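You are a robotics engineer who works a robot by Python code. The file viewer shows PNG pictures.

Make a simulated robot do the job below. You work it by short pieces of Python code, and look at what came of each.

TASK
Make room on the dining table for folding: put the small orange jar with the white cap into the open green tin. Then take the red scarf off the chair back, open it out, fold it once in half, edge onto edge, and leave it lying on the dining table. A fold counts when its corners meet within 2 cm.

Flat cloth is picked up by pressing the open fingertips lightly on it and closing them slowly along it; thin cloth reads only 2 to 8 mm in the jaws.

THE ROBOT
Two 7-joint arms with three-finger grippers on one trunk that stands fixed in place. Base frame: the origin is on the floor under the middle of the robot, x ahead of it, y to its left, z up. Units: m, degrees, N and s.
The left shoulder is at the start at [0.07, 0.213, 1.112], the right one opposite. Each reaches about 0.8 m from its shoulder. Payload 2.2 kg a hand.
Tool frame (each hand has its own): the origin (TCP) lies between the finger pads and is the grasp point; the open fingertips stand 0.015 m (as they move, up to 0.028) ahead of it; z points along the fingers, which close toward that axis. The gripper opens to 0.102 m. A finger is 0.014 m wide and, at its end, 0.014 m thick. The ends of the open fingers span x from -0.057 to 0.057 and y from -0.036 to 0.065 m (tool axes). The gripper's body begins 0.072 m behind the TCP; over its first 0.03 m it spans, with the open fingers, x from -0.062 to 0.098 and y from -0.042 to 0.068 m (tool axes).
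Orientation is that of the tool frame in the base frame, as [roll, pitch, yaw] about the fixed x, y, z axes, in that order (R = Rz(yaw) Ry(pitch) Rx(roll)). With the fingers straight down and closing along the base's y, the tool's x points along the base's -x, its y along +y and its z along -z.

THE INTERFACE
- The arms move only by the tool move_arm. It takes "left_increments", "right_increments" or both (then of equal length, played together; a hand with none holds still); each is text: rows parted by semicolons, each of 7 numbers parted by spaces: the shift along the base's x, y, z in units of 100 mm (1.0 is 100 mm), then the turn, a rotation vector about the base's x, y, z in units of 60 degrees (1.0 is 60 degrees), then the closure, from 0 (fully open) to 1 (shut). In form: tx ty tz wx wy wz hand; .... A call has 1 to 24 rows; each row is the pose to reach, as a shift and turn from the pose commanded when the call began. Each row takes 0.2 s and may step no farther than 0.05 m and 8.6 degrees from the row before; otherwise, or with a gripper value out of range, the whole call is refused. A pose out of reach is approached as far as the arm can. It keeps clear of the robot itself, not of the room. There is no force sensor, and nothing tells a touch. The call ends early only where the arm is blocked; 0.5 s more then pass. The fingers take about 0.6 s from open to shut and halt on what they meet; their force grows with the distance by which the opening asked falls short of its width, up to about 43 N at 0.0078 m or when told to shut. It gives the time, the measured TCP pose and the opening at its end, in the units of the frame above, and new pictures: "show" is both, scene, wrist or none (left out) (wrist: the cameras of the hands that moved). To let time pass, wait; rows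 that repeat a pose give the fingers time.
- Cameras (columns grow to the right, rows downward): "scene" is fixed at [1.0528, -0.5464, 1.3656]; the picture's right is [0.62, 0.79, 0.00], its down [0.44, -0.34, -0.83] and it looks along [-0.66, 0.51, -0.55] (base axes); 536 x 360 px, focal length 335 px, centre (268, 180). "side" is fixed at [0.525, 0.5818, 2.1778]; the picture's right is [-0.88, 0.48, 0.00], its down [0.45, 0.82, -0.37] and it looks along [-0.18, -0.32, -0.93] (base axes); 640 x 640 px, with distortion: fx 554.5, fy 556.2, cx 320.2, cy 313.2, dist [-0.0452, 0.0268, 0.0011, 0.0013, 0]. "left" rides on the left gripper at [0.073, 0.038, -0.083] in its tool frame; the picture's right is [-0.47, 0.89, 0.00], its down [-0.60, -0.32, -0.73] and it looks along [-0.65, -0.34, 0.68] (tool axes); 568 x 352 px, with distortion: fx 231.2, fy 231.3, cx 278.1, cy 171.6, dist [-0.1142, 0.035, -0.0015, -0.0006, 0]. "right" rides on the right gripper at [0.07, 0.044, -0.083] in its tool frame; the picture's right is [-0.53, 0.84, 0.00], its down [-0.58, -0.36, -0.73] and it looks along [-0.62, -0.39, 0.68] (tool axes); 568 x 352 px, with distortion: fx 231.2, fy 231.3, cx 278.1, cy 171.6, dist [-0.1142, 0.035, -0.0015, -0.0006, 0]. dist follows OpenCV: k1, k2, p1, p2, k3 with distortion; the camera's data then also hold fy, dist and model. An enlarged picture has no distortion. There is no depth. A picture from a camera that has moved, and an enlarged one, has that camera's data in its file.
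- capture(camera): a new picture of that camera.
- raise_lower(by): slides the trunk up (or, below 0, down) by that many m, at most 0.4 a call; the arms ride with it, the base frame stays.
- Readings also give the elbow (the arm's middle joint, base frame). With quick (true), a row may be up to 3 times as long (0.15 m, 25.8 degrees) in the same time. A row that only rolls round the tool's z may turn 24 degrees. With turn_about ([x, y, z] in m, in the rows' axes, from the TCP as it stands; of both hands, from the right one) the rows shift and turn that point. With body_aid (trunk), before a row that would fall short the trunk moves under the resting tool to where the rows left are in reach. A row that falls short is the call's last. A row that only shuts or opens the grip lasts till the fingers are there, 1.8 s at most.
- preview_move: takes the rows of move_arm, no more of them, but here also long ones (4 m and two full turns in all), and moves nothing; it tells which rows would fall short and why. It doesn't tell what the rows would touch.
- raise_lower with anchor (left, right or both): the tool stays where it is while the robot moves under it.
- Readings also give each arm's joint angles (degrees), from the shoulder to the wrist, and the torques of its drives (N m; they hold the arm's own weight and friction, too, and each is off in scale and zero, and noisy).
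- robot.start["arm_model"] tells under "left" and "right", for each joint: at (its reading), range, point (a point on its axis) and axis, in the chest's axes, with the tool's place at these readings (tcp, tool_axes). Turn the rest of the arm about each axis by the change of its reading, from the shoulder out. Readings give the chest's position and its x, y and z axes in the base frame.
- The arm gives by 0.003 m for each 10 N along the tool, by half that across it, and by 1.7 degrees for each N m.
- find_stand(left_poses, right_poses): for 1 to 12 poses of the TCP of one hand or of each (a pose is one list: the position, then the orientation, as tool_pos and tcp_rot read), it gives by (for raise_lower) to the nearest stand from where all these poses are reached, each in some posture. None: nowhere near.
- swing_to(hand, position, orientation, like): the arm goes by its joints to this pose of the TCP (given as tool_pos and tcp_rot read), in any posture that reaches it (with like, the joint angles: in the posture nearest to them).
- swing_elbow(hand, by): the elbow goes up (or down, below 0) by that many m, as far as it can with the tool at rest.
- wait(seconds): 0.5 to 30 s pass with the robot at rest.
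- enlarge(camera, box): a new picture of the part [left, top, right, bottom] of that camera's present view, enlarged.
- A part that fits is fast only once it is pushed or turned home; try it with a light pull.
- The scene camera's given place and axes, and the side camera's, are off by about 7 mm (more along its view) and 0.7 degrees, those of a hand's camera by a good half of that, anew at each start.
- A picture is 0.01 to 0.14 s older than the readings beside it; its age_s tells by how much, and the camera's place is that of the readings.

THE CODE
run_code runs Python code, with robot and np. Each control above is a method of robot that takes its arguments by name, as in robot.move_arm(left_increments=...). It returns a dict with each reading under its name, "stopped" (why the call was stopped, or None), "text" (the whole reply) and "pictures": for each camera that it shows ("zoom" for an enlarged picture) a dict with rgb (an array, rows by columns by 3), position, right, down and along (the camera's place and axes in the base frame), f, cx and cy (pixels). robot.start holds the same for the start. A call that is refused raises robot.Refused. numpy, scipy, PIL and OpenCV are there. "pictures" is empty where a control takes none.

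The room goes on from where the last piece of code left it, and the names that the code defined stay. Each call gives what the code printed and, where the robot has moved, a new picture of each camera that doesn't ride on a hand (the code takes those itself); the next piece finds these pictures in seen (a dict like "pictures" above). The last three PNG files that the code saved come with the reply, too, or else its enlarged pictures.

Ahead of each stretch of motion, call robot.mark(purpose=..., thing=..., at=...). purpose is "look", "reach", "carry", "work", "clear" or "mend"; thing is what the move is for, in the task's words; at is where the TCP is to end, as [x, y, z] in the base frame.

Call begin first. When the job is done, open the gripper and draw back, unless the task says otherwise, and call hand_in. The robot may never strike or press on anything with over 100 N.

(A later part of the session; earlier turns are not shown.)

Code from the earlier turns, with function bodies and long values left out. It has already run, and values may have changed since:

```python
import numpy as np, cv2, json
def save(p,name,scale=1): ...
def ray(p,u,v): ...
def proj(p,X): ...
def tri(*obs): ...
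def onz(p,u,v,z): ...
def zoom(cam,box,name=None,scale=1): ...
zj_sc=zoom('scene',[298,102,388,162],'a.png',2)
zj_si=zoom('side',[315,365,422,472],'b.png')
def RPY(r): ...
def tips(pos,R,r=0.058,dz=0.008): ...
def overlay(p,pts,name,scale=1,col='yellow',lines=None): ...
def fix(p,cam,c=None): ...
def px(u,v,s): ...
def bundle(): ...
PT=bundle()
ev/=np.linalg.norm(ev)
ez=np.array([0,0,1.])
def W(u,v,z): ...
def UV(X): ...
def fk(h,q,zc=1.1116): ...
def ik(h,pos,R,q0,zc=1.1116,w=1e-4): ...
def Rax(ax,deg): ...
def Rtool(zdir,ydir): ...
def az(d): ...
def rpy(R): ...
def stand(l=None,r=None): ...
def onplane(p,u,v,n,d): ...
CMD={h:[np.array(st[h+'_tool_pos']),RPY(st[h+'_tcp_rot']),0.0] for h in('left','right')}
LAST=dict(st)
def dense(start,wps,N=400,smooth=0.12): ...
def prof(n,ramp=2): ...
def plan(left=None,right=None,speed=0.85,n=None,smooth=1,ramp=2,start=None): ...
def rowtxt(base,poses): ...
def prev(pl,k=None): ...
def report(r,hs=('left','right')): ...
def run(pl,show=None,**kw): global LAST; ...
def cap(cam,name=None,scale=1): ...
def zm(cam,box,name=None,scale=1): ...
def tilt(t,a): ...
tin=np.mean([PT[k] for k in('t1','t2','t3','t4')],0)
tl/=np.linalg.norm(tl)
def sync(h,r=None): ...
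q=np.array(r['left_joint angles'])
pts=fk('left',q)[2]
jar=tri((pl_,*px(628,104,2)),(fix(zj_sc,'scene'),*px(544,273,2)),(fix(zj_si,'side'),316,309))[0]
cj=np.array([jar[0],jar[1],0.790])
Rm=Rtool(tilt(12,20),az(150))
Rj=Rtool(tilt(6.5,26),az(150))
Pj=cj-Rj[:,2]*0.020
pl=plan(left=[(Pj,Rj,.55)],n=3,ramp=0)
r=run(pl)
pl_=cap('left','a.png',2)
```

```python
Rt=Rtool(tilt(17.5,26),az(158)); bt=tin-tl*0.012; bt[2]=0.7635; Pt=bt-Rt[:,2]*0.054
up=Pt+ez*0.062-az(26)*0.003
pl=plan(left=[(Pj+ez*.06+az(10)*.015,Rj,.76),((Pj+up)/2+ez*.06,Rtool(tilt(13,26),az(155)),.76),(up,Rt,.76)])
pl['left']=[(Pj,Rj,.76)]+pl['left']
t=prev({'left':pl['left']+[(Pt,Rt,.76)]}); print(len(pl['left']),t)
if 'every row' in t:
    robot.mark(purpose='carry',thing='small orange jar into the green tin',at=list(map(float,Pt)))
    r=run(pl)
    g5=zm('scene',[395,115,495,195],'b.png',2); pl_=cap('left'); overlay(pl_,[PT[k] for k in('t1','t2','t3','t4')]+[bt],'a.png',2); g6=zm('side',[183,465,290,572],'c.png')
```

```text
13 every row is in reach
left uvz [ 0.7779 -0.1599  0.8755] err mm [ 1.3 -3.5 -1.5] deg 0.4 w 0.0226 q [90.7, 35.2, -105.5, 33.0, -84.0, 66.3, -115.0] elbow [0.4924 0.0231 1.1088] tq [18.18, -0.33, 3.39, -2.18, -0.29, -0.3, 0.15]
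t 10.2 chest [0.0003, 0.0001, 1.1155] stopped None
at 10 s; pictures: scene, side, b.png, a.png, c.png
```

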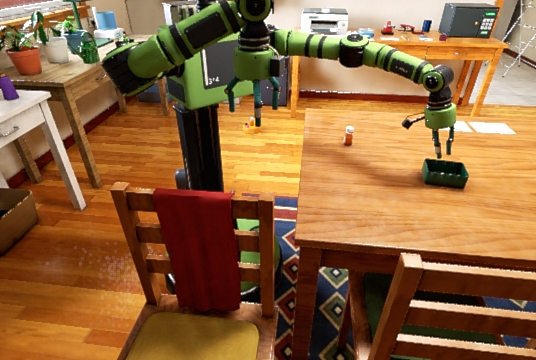

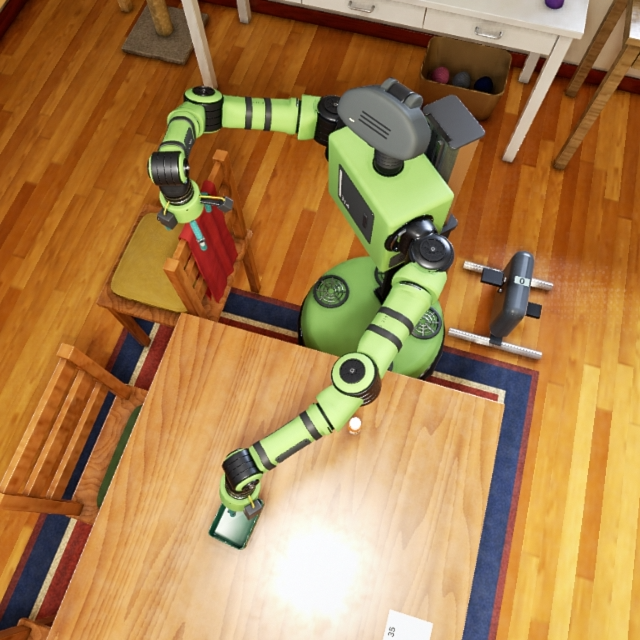

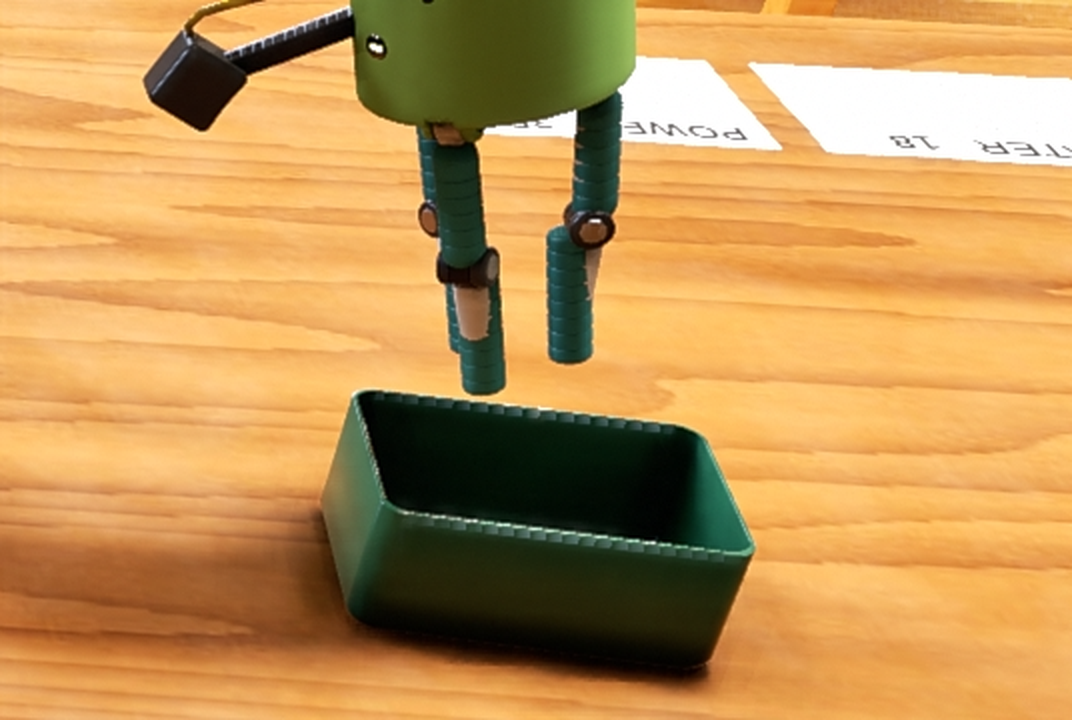

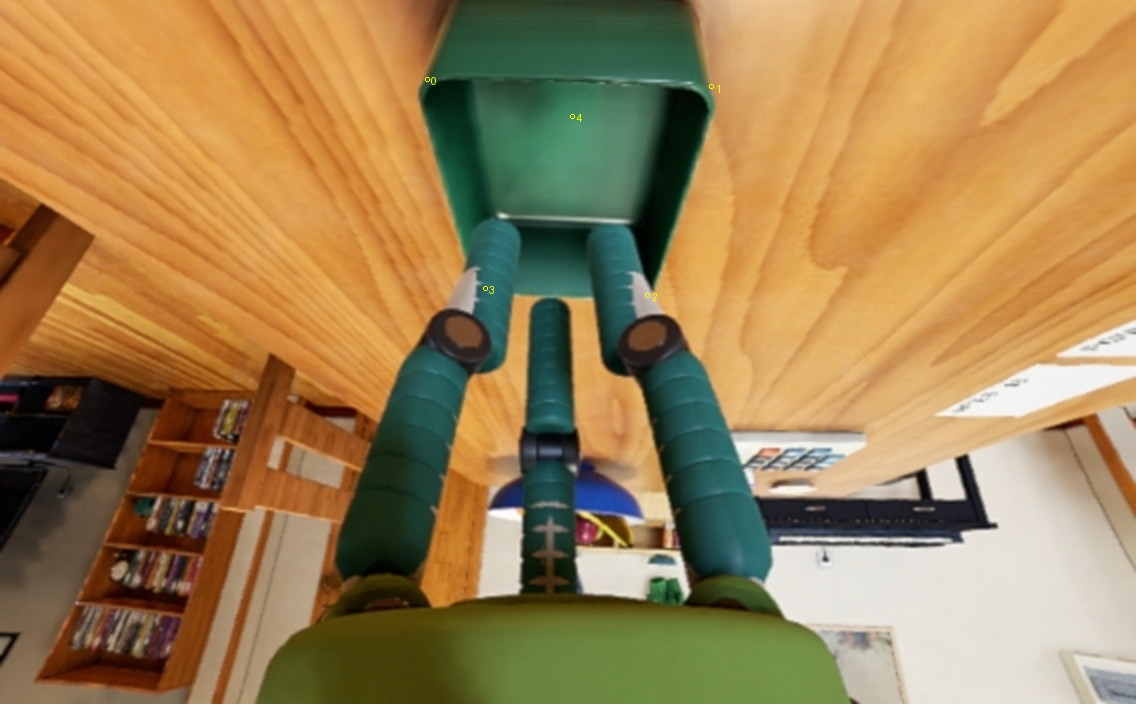

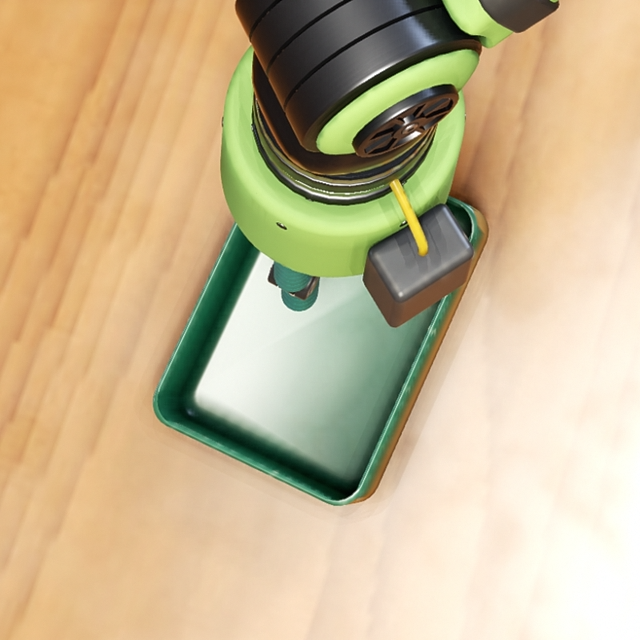

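```python
FING=[(0.0226,pl_,dict(LAST))]
j1=zm('scene',[303,106,393,166],'a.png',2); j2=zm('side',[302,372,409,479],'b.png')
print(proj(j1,jar)*2,proj(j2,jar))
```

```text
[[484.41618149 224.12762787]] [[391.00921453 266.85169531]]
at 10 s; pictures: a.png, b.png
```

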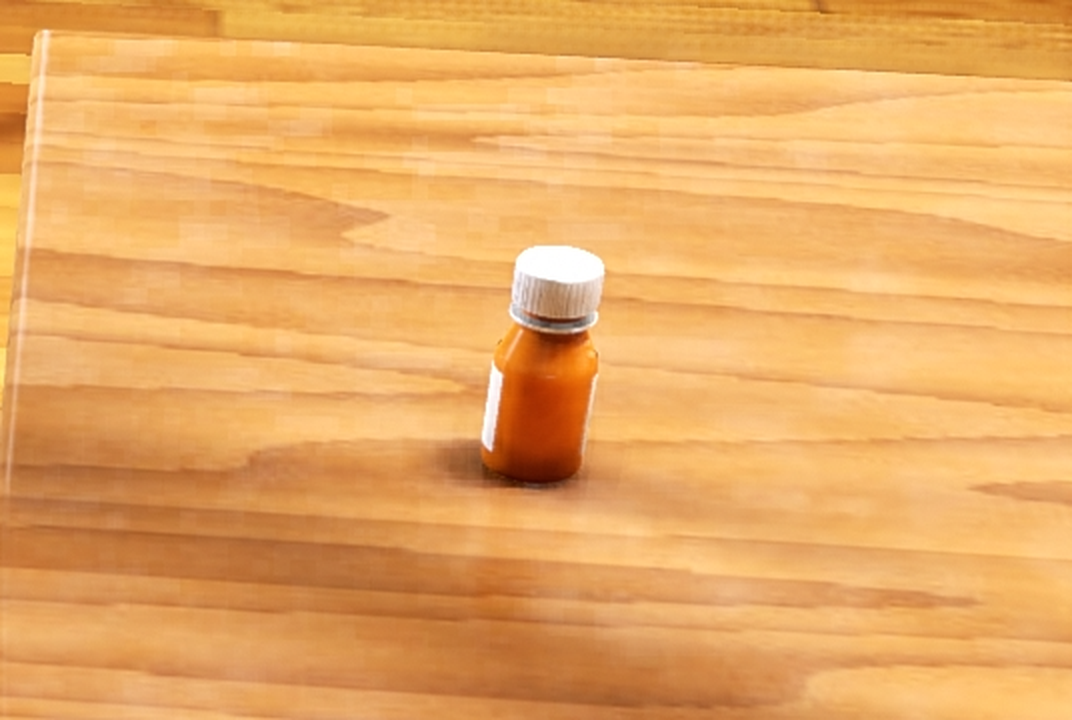

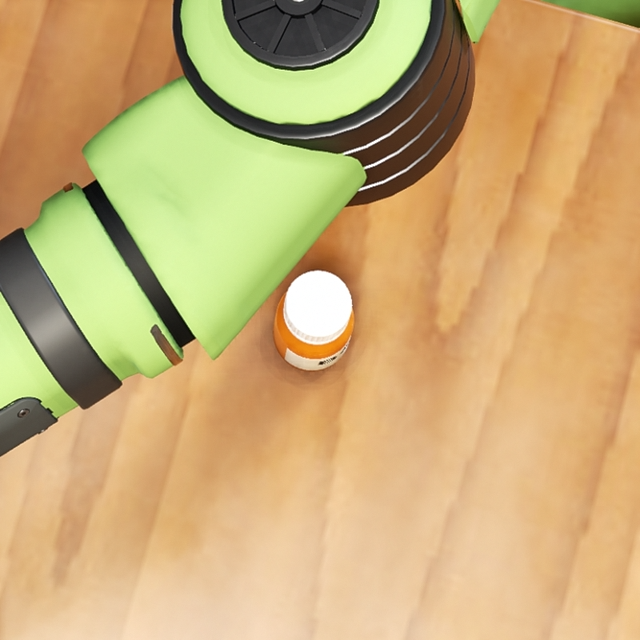

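```python
jar,e=tri((j1,*px(560,263,2)),(j2,319,301)); print(jar,e)
cj=np.array([jar[0],jar[1],0.788])
Rj=Rtool(tilt(6,26),az(152)); Pj=cj-Rj[:,2]*0.020
pl=plan(left=[(np.array([jar[0]+.10,jar[1]+.012,0.905]),Rtool(tilt(9,26),az(153)),.3),(np.array([jar[0]-.003,jar[1]-.002,0.868]),Rj,.3),(Pj,Rj,.3)])
t=prev(pl); print(len(pl['left']),t)
for p,R,g in pl['left']: print(p.round(3),round(g,2))
if 'every row' in t:
    robot.mark(purpose='mend',thing='small orange jar with the white cap',at=list(map(float,Pj)))
    r=run(pl)
    pl_=cap('left'); overlay(pl_,[jar],'a.png',2,'blue'); g5=zm('scene',[303,95,393,155],'b.png',2)
```

```text
[0.3384 0.3988 0.829 ] [0.0002, 0.0002]
12 every row is in reach
[0.65  0.437 0.881] 0.73
[0.624 0.434 0.889] 0.68
[0.585 0.429 0.897] 0.6
[0.545 0.425 0.902] 0.52
[0.505 0.419 0.904] 0.44
[0.465 0.414 0.905] 0.36
[0.425 0.409 0.904] 0.3
[0.386 0.404 0.897] 0.3
[0.348 0.399 0.883] 0.3
[0.335 0.397 0.848] 0.3
[0.336 0.397 0.821] 0.3
[0.337 0.398 0.808] 0.3
left uvz [0.5203 0.042  0.8077] err mm [ 2.6 -1.1 -0.2] deg 0.3 w 0.0696 q [99.5, 92.6, -119.4, 125.6, -108.1, 71.2, -81.7] elbow [0.4229 0.3061 1.1033] tq [6.74, -1.54, 6.44, 0.25, -0.06, 0.17, 0.07]
t 13.8 chest [0.0006, -0.0007, 1.1142] stopped None
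at 14 s; pictures: scene, side, a.png, b.png
```

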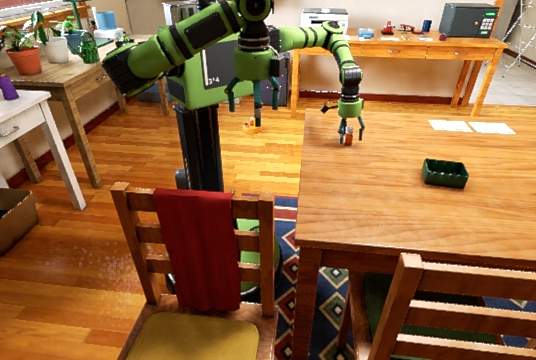

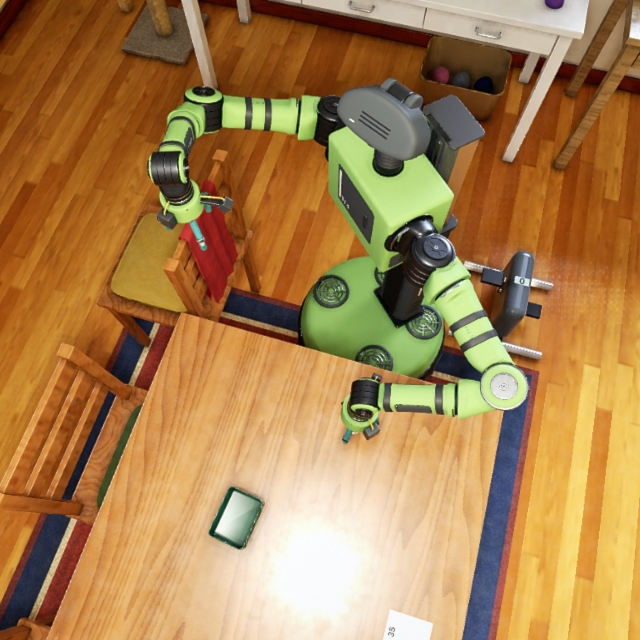

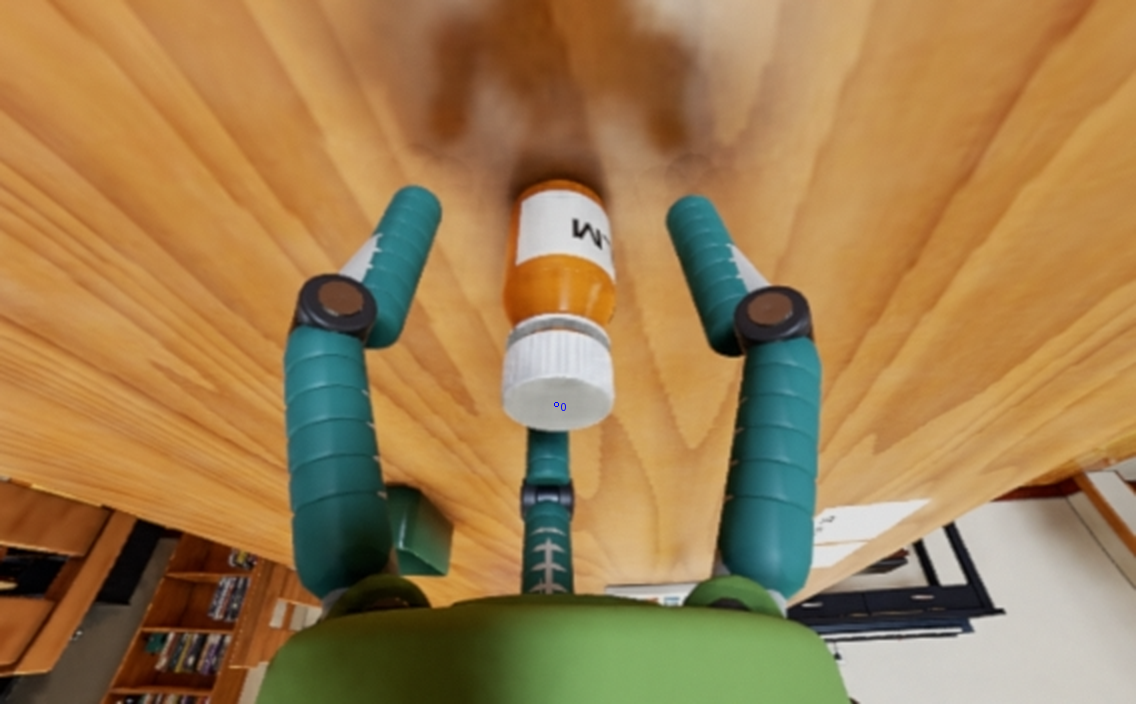

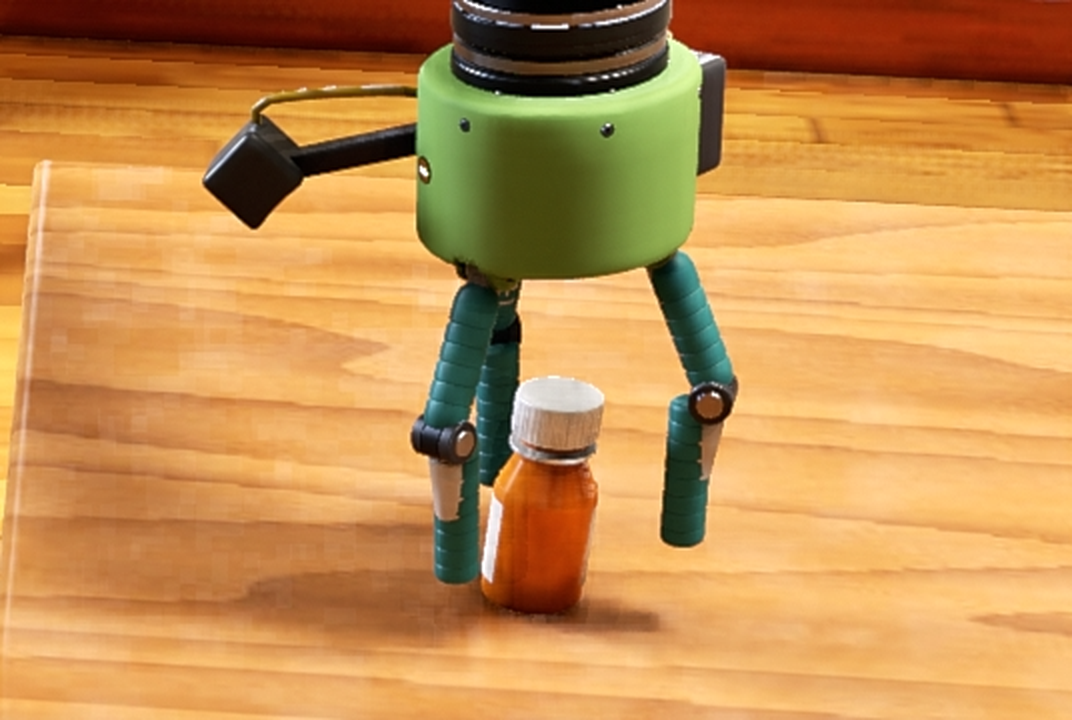

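```python
FING.append((0.0696,pl_,dict(LAST)))
Pj2=Pj+np.array([-.002,.001,0])
robot.mark(purpose='reach',thing='small orange jar with the white cap',at=list(map(float,Pj2)))
r=run({'left':[(Pj2,Rj,.55),(Pj2,Rj,.70),(Pj2,Rj,.86)]})
pl_=cap('left','a.png',2); g5=zm('scene',[303,95,393,155],'b.png',2)
```

```text
left uvz [0.5191 0.0432 0.8082] err mm [ 3.  -2.1  0.3] deg 0.3 w 0.0271 q [99.4, 93.2, -119.3, 126.0, -108.2, 71.4, -81.8] elbow [0.4185 0.3071 1.1015] tq [5.96, -1.83, 6.48, 0.14, -0.17, 0.17, 0.1]
t 14.8 chest [0.0006, -0.0007, 1.1142] stopped None
at 15 s; pictures: scene, side, a.png, b.png
```

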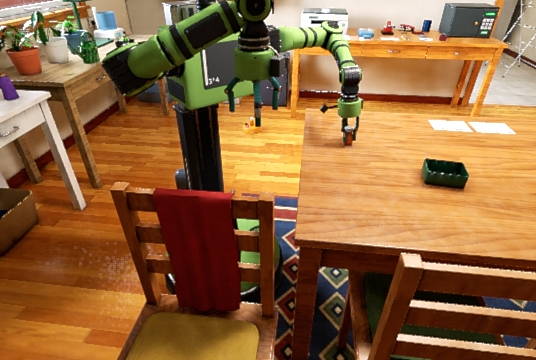

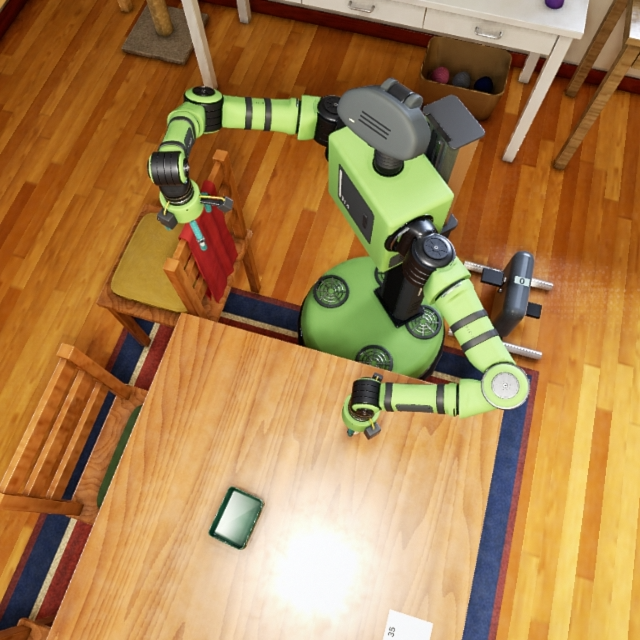

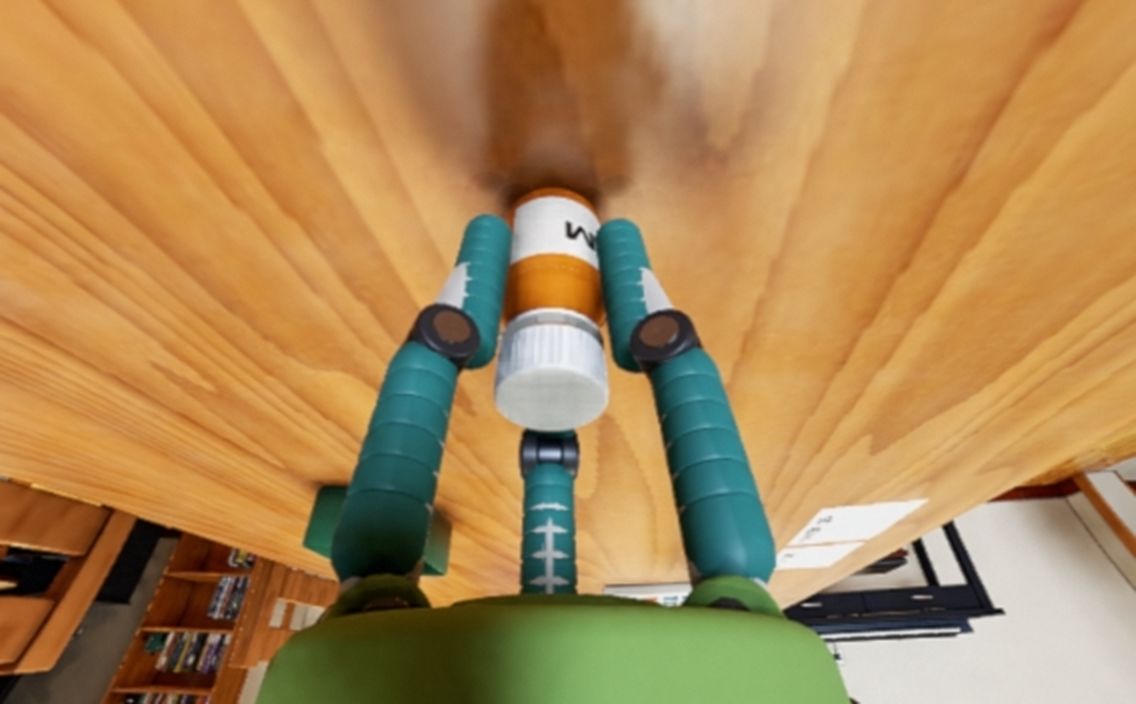

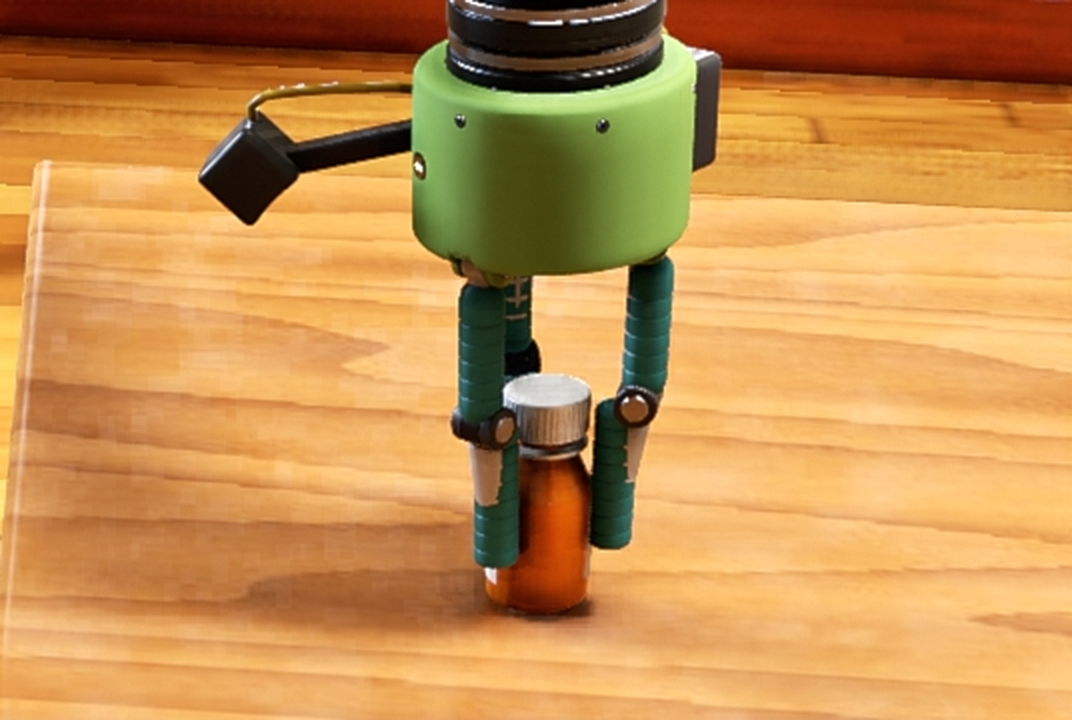

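```python
CMD['left'][0]=CMD['left'][0]+np.array([.002,-.0018,0]); Pj2=CMD['left'][0].copy()
for tt in (13,14,15,16,17,18):
    Rt=Rtool(tilt(tt,26),az(158)); bt=tin-tl*0.014; bt[2]=0.7595+0.015*np.sin(np.radians(tt)); Pt=bt-Rt[:,2]*0.0515
    up=Pt+ez*0.068-az(26)*0.002
    pl=plan(left=[(Pj2+ez*.06+az(10)*.015,Rj,.86),((Pj2+up)/2+ez*.06,Rtool(tilt(11,26),az(155)),.86),(up,Rt,.86)])
    pl2=plan(left=[(Pt,Rt,.86)],start={'left':pl['left'][-1]},speed=.4)
    t=prev({'left':pl['left']+pl2['left']}); print(tt,len(pl['left']),t)
    if 'every row' in t: break
```

```text
13 12 left hand would fall short: row 12, 13, 14, 15, 16, 17, 18 (row 12: the arm is stretched; short by 0.007 m and 0.0 degrees; no clear posture reaches the last pose from here; it does with the tool turned by [11.0, -28.0, 0.0] degrees about the base axes; with body_aid the robot looks for a place from which the rows are in reach)
14 12 left hand would fall short: row 13, 14, 15, 16, 17, 18 (row 13: the arm is stretched; short by 0.004 m and 0.0 degrees; no clear posture reaches the last pose from here; it does with the tool turned by [-11.0, -27.0, -6.0] degrees about the base axes; with body_aid the robot looks for a place from which the rows are in reach)
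15 12 left hand would fall short: row 16, 17, 18 (row 16: the arm is stretched; short by 0.008 m and 0.0 degrees; the last pose is in reach with the trunk moved by -0.05 m; with body_aid the robot looks for a place from which the rows are in reach)
16 12 every row is in reach
at 15 s; pictures: scene, side
```

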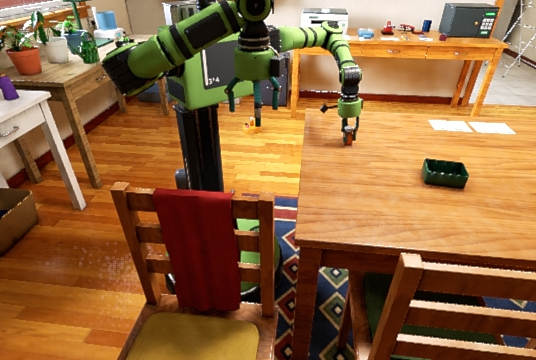

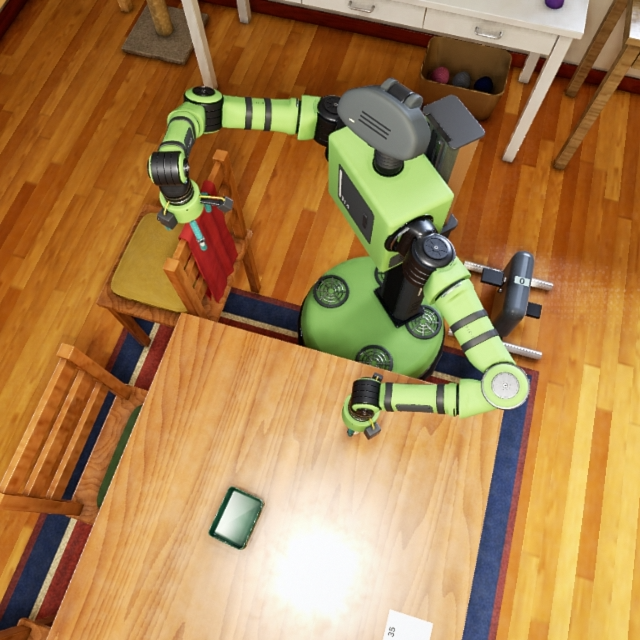

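```python
robot.mark(purpose='carry',thing='small orange jar into the green tin',at=list(map(float,Pt)))
r=run({'left':pl['left']+pl2['left']})
g5=zm('scene',[395,120,495,195],'b.png',2); pl_=cap('left','a.png',2); g6=zm('side',[183,465,290,572],'c.png')
```

```text
left uvz [ 0.7801 -0.1563  0.8133] err mm [-2.7 -0.4  0.2] deg 0.3 w 0.0271 q [81.8, 25.6, -104.9, 11.8, -77.1, 63.2, -126.5] elbow [ 0.4738 -0.0219  1.0632] tq [18.47, 0.31, 1.49, -3.0, -0.2, -0.22, 0.15]
t 19.1 chest [-0.0011, -0.0009, 1.1129] stopped None
at 19 s; pictures: scene, side, b.png, a.png, c.png
```

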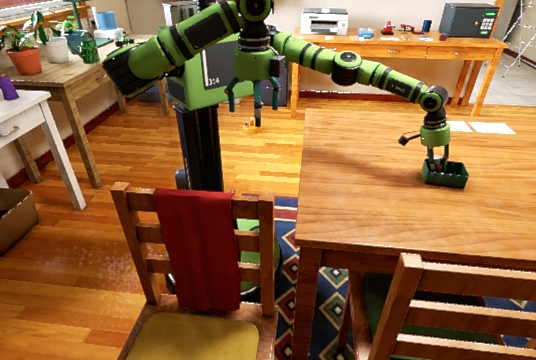

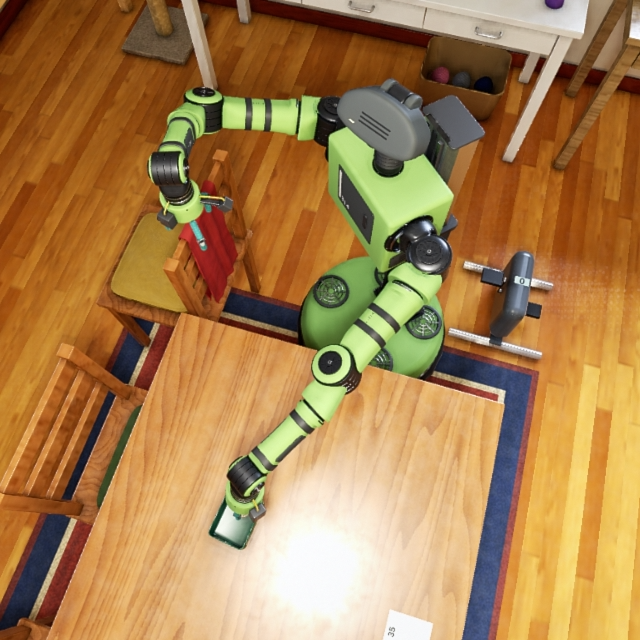

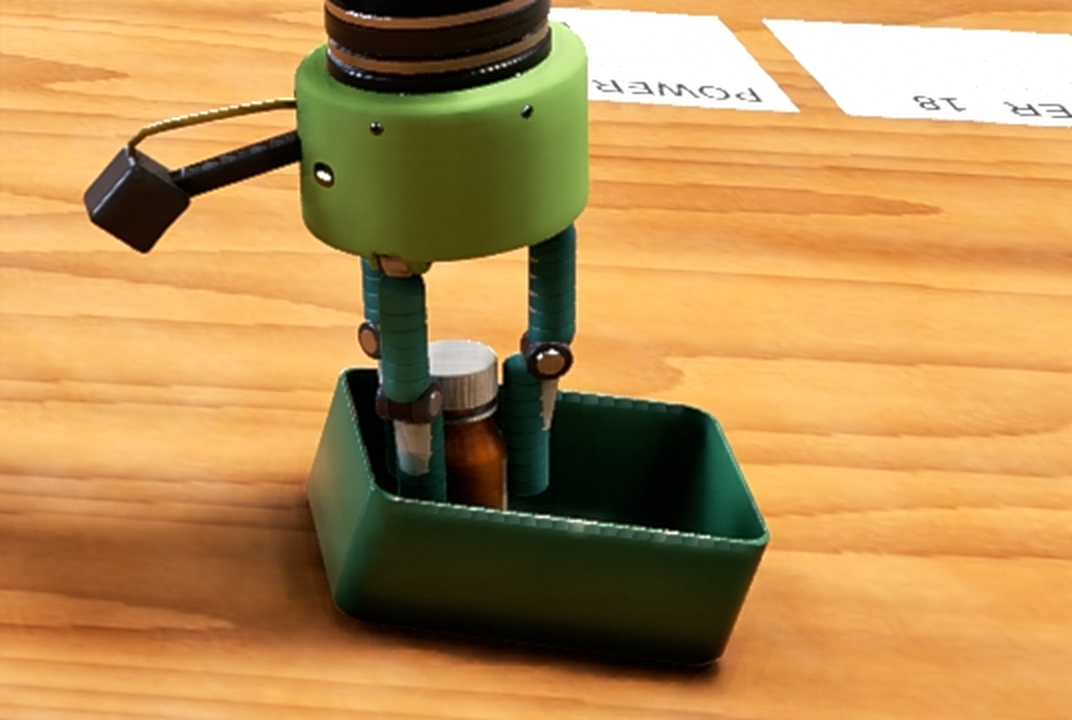

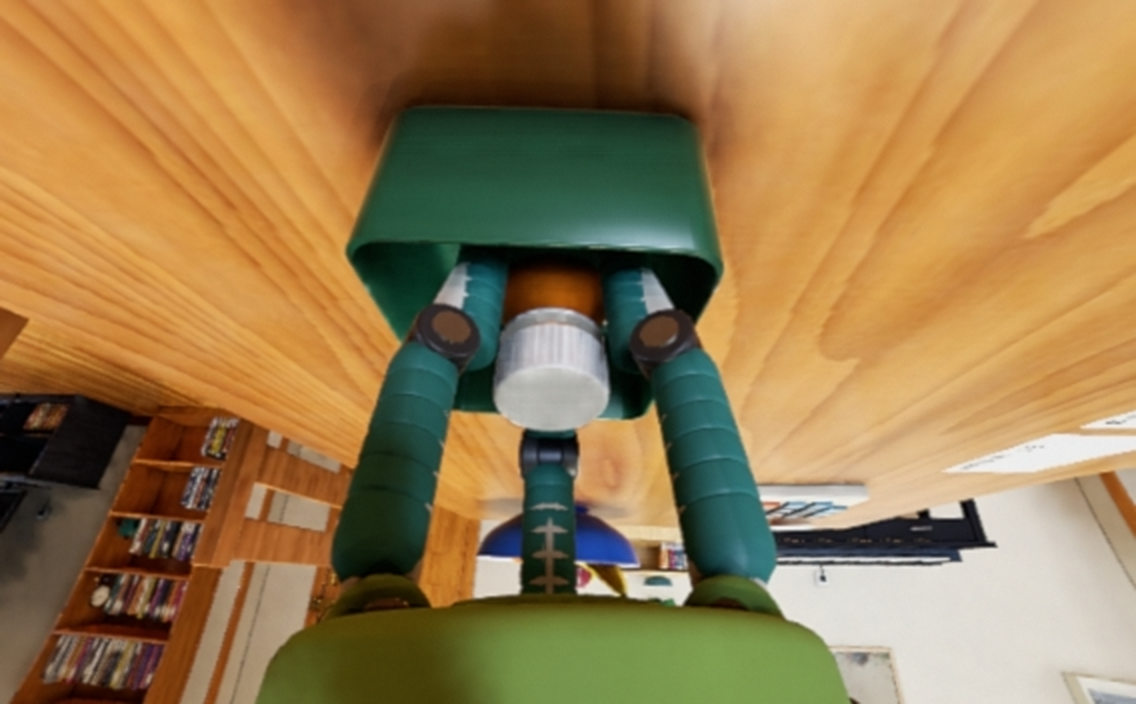

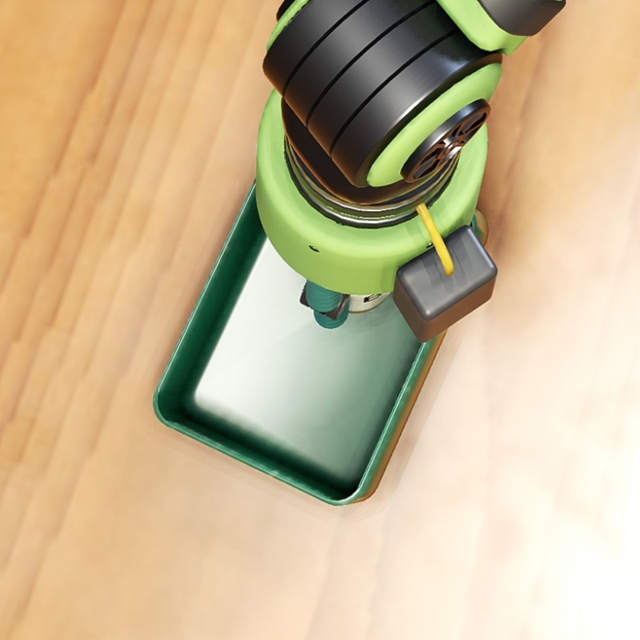

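```python
P0=CMD['left'][0].copy(); Pup=P0+ez*.085-ev*.002
robot.mark(purpose='clear',thing='small orange jar in the green tin',at=list(map(float,Pup)))
P1=P0-ez*.001-ev*.0015
rows=[(P1,Rt,.66),(P1,Rt,.55),(P1,Rt,.55)]+plan(left=[(Pup,Rt,.55)],start={'left':(P1,Rt,.55)},speed=.35,ramp=3)['left']
print(prev({'left':rows}))
r=run({'left':rows})
g5=zm('scene',[395,120,495,195],'b.png',2); pl_=cap('left','a.png',2); FING.append((r['left_gripper_width'],pl_,dict(LAST)))
```

```text
every row is in reach
time: 19.7
left_tool_pos: [0.6631, 0.4395, 0.8134]
left_tcp_rot: [-169.4, 12.3, -112.1]
left_gripper_width: 0.0326
left_joint angles: [81.8, 25.6, -104.9, 11.8, -77.1, 63.2, -126.5]
left_joint torques: [18.03, 0.88, 1.61, -2.72, -0.12, -0.21, 0.08]
left_elbow: [0.3513, 0.3187, 1.0632]
left hand out of reach, approached as far as the arm can: row 1 (row 1: the arm is stretched; short by 0.004 m and 0.0 degrees)
right_tool_pos: [0.4764, -0.1334, 1.0776]
right_tcp_rot: [179.9, 0.0, 180.0]
right_gripper_width: 0.0997
right_joint angles: [99.8, 30.5, -69.5, 89.9, -80.7, 115.2, -117.0]
right_joint torques: [13.63, -1.74, 5.91, -0.49, -0.42, -0.4, -0.28]
right_elbow: [0.3404, -0.3468, 1.1714]
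left joints allow a turn about the tool's z of: [50.0, -300.0]
trunk travel left (down, up): [-0.65, 0.29]
chest position: [-0.0012, -0.0009, 1.1129]
chest axes: [[1.0, 0.0, 0.0], [0.0, 1.0, 0.0], [0.0, 0.0, 1.0]]
left uvz [ 0.78   -0.1562  0.8134] err mm [ -4.2   1.1 -84.7] deg 0.3 w 0.0326 q [81.8, 25.6, -104.9, 11.8, -77.1, 63.2, -126.5] elbow [ 0.4738 -0.0219  1.0632] tq [18.03, 0.88, 1.61, -2.72, -0.12, -0.21, 0.08]
t 19.7 chest [-0.0012, -0.0009, 1.1129] stopped None
at 20 s; pictures: scene, side, b.png, a.png
```

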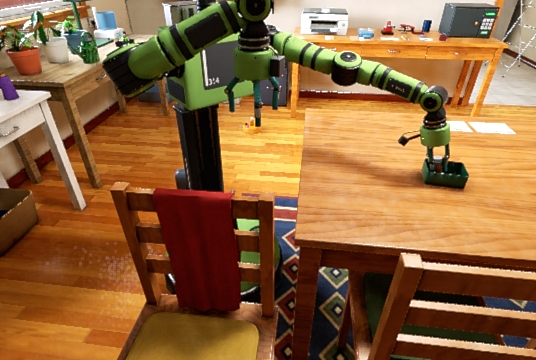

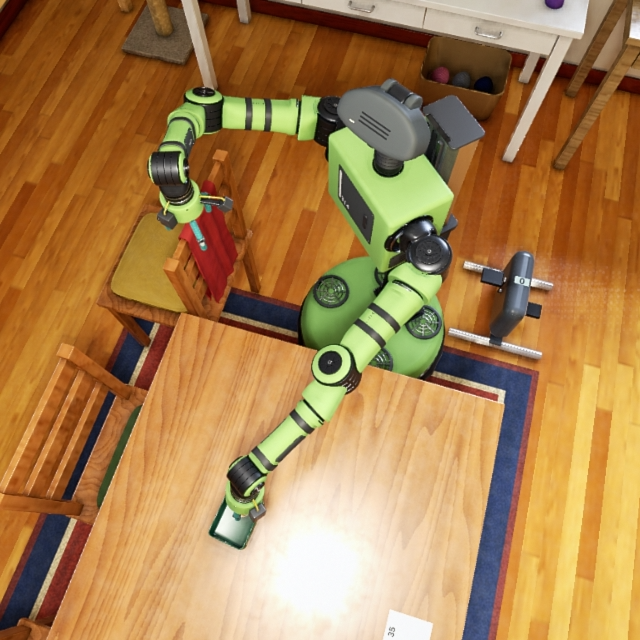

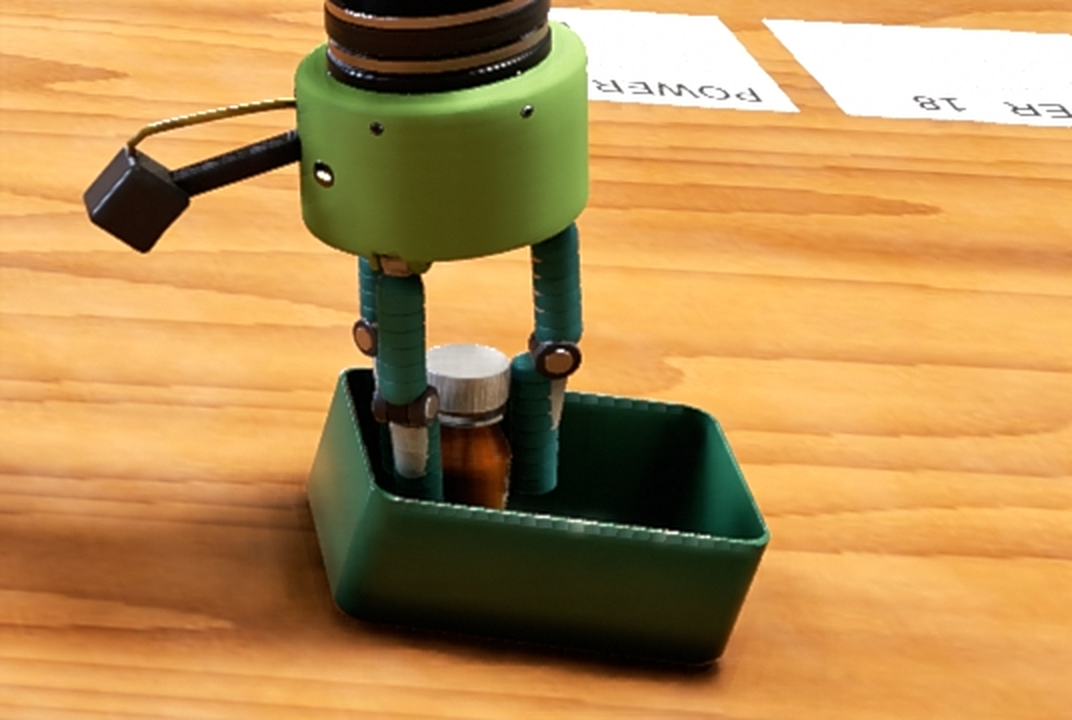

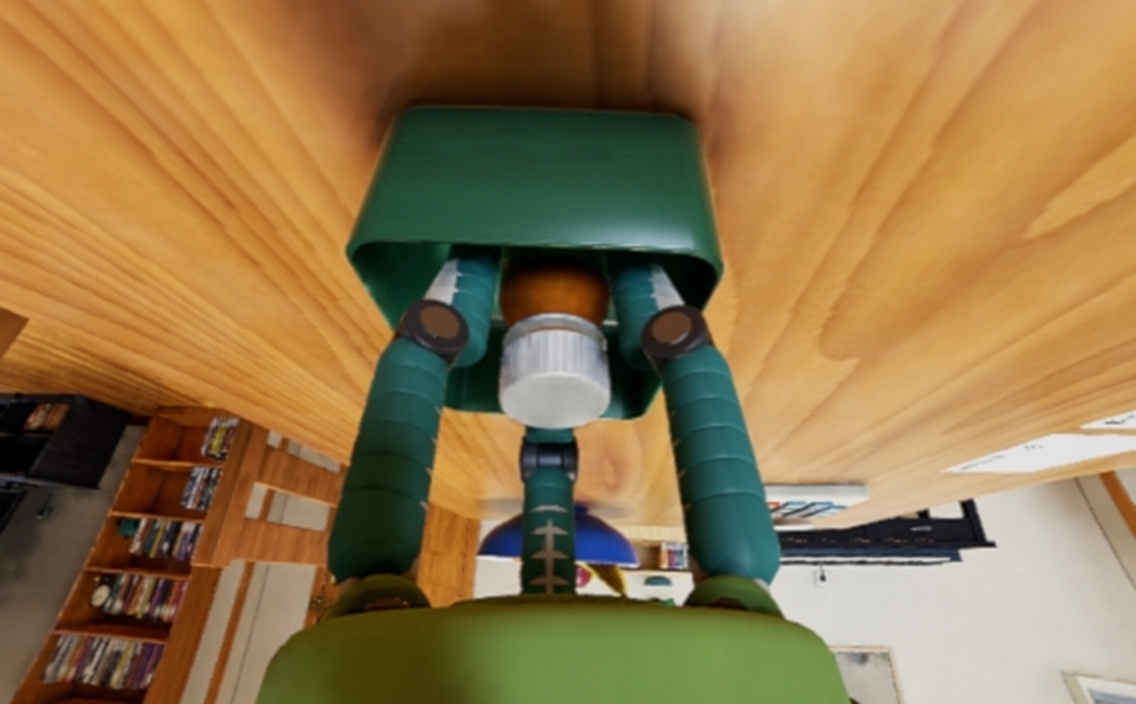

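```python
import re
def run(pl,show=None,**kw):
    global LAST
    n=len(next(iter(pl.values()))); parts=int(np.ceil(n/24)); m=int(np.ceil(n/parts))
    for i in range(0,n,m):
        args={h+'_increments':rowtxt(CMD[h],ps[i:i+m]) for h,ps in pl.items()}
        if show and i+m>=n: args['show']=show
        r=robot.move_arm(**args,**kw); LAST=r
        k=min(i+m,n)-1; mm=re.search(r'as far as the arm can: row (\d+)',r['text'])
        if mm: k=i+int(mm.group(1))-1
        for h,ps in pl.items(): CMD[h]=list(ps[k])
        if r['stopped'] or mm:
            print('ENDED EARLY at',k+1,'of',n,[l for l in r['text'].split('\n') if 'reach' in l or 'block' in l or 'stop' in l]); break
    report(r,list(pl)); return r
FING.pop()
CMD['left']=[P1,Rt,.66]
Pm=np.array(LAST['left_tool_pos'])+np.array([0,-.001,.002]); Pup=Pm+ez*.085
rows=[(Pm,Rt,.55),(Pm+ez*.002,Rt,.55)]+plan(left=[(Pup,Rt,.55)],start={'left':(Pm+ez*.002,Rt,.55)},speed=.35,ramp=3)['left']
t=prev({'left':rows}); print(t)
robot.mark(purpose='clear',thing='small orange jar in the green tin',at=list(map(float,Pup)))
r=run({'left':rows})
g5=zm('scene',[395,120,495,195],'b.png',2); pl_=cap('left','a.png',2); FING.append((r['left_gripper_width'],pl_,dict(LAST)))
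```

```text
every row is in reach
left uvz [ 0.7779 -0.153   0.9018] err mm [-3.8  1.8  1.4] deg 0.3 w 0.0434 q [95.8, 36.1, -110.7, 34.4, -79.7, 69.5, -115.2] elbow [0.4918 0.0285 1.1262] tq [18.04, -0.63, 3.69, -2.44, -0.26, -0.16, 0.09]
t 22.3 chest [-0.0006, -0.0013, 1.1095] stopped None
at 22 s; pictures: scene, side, b.png, a.png
```

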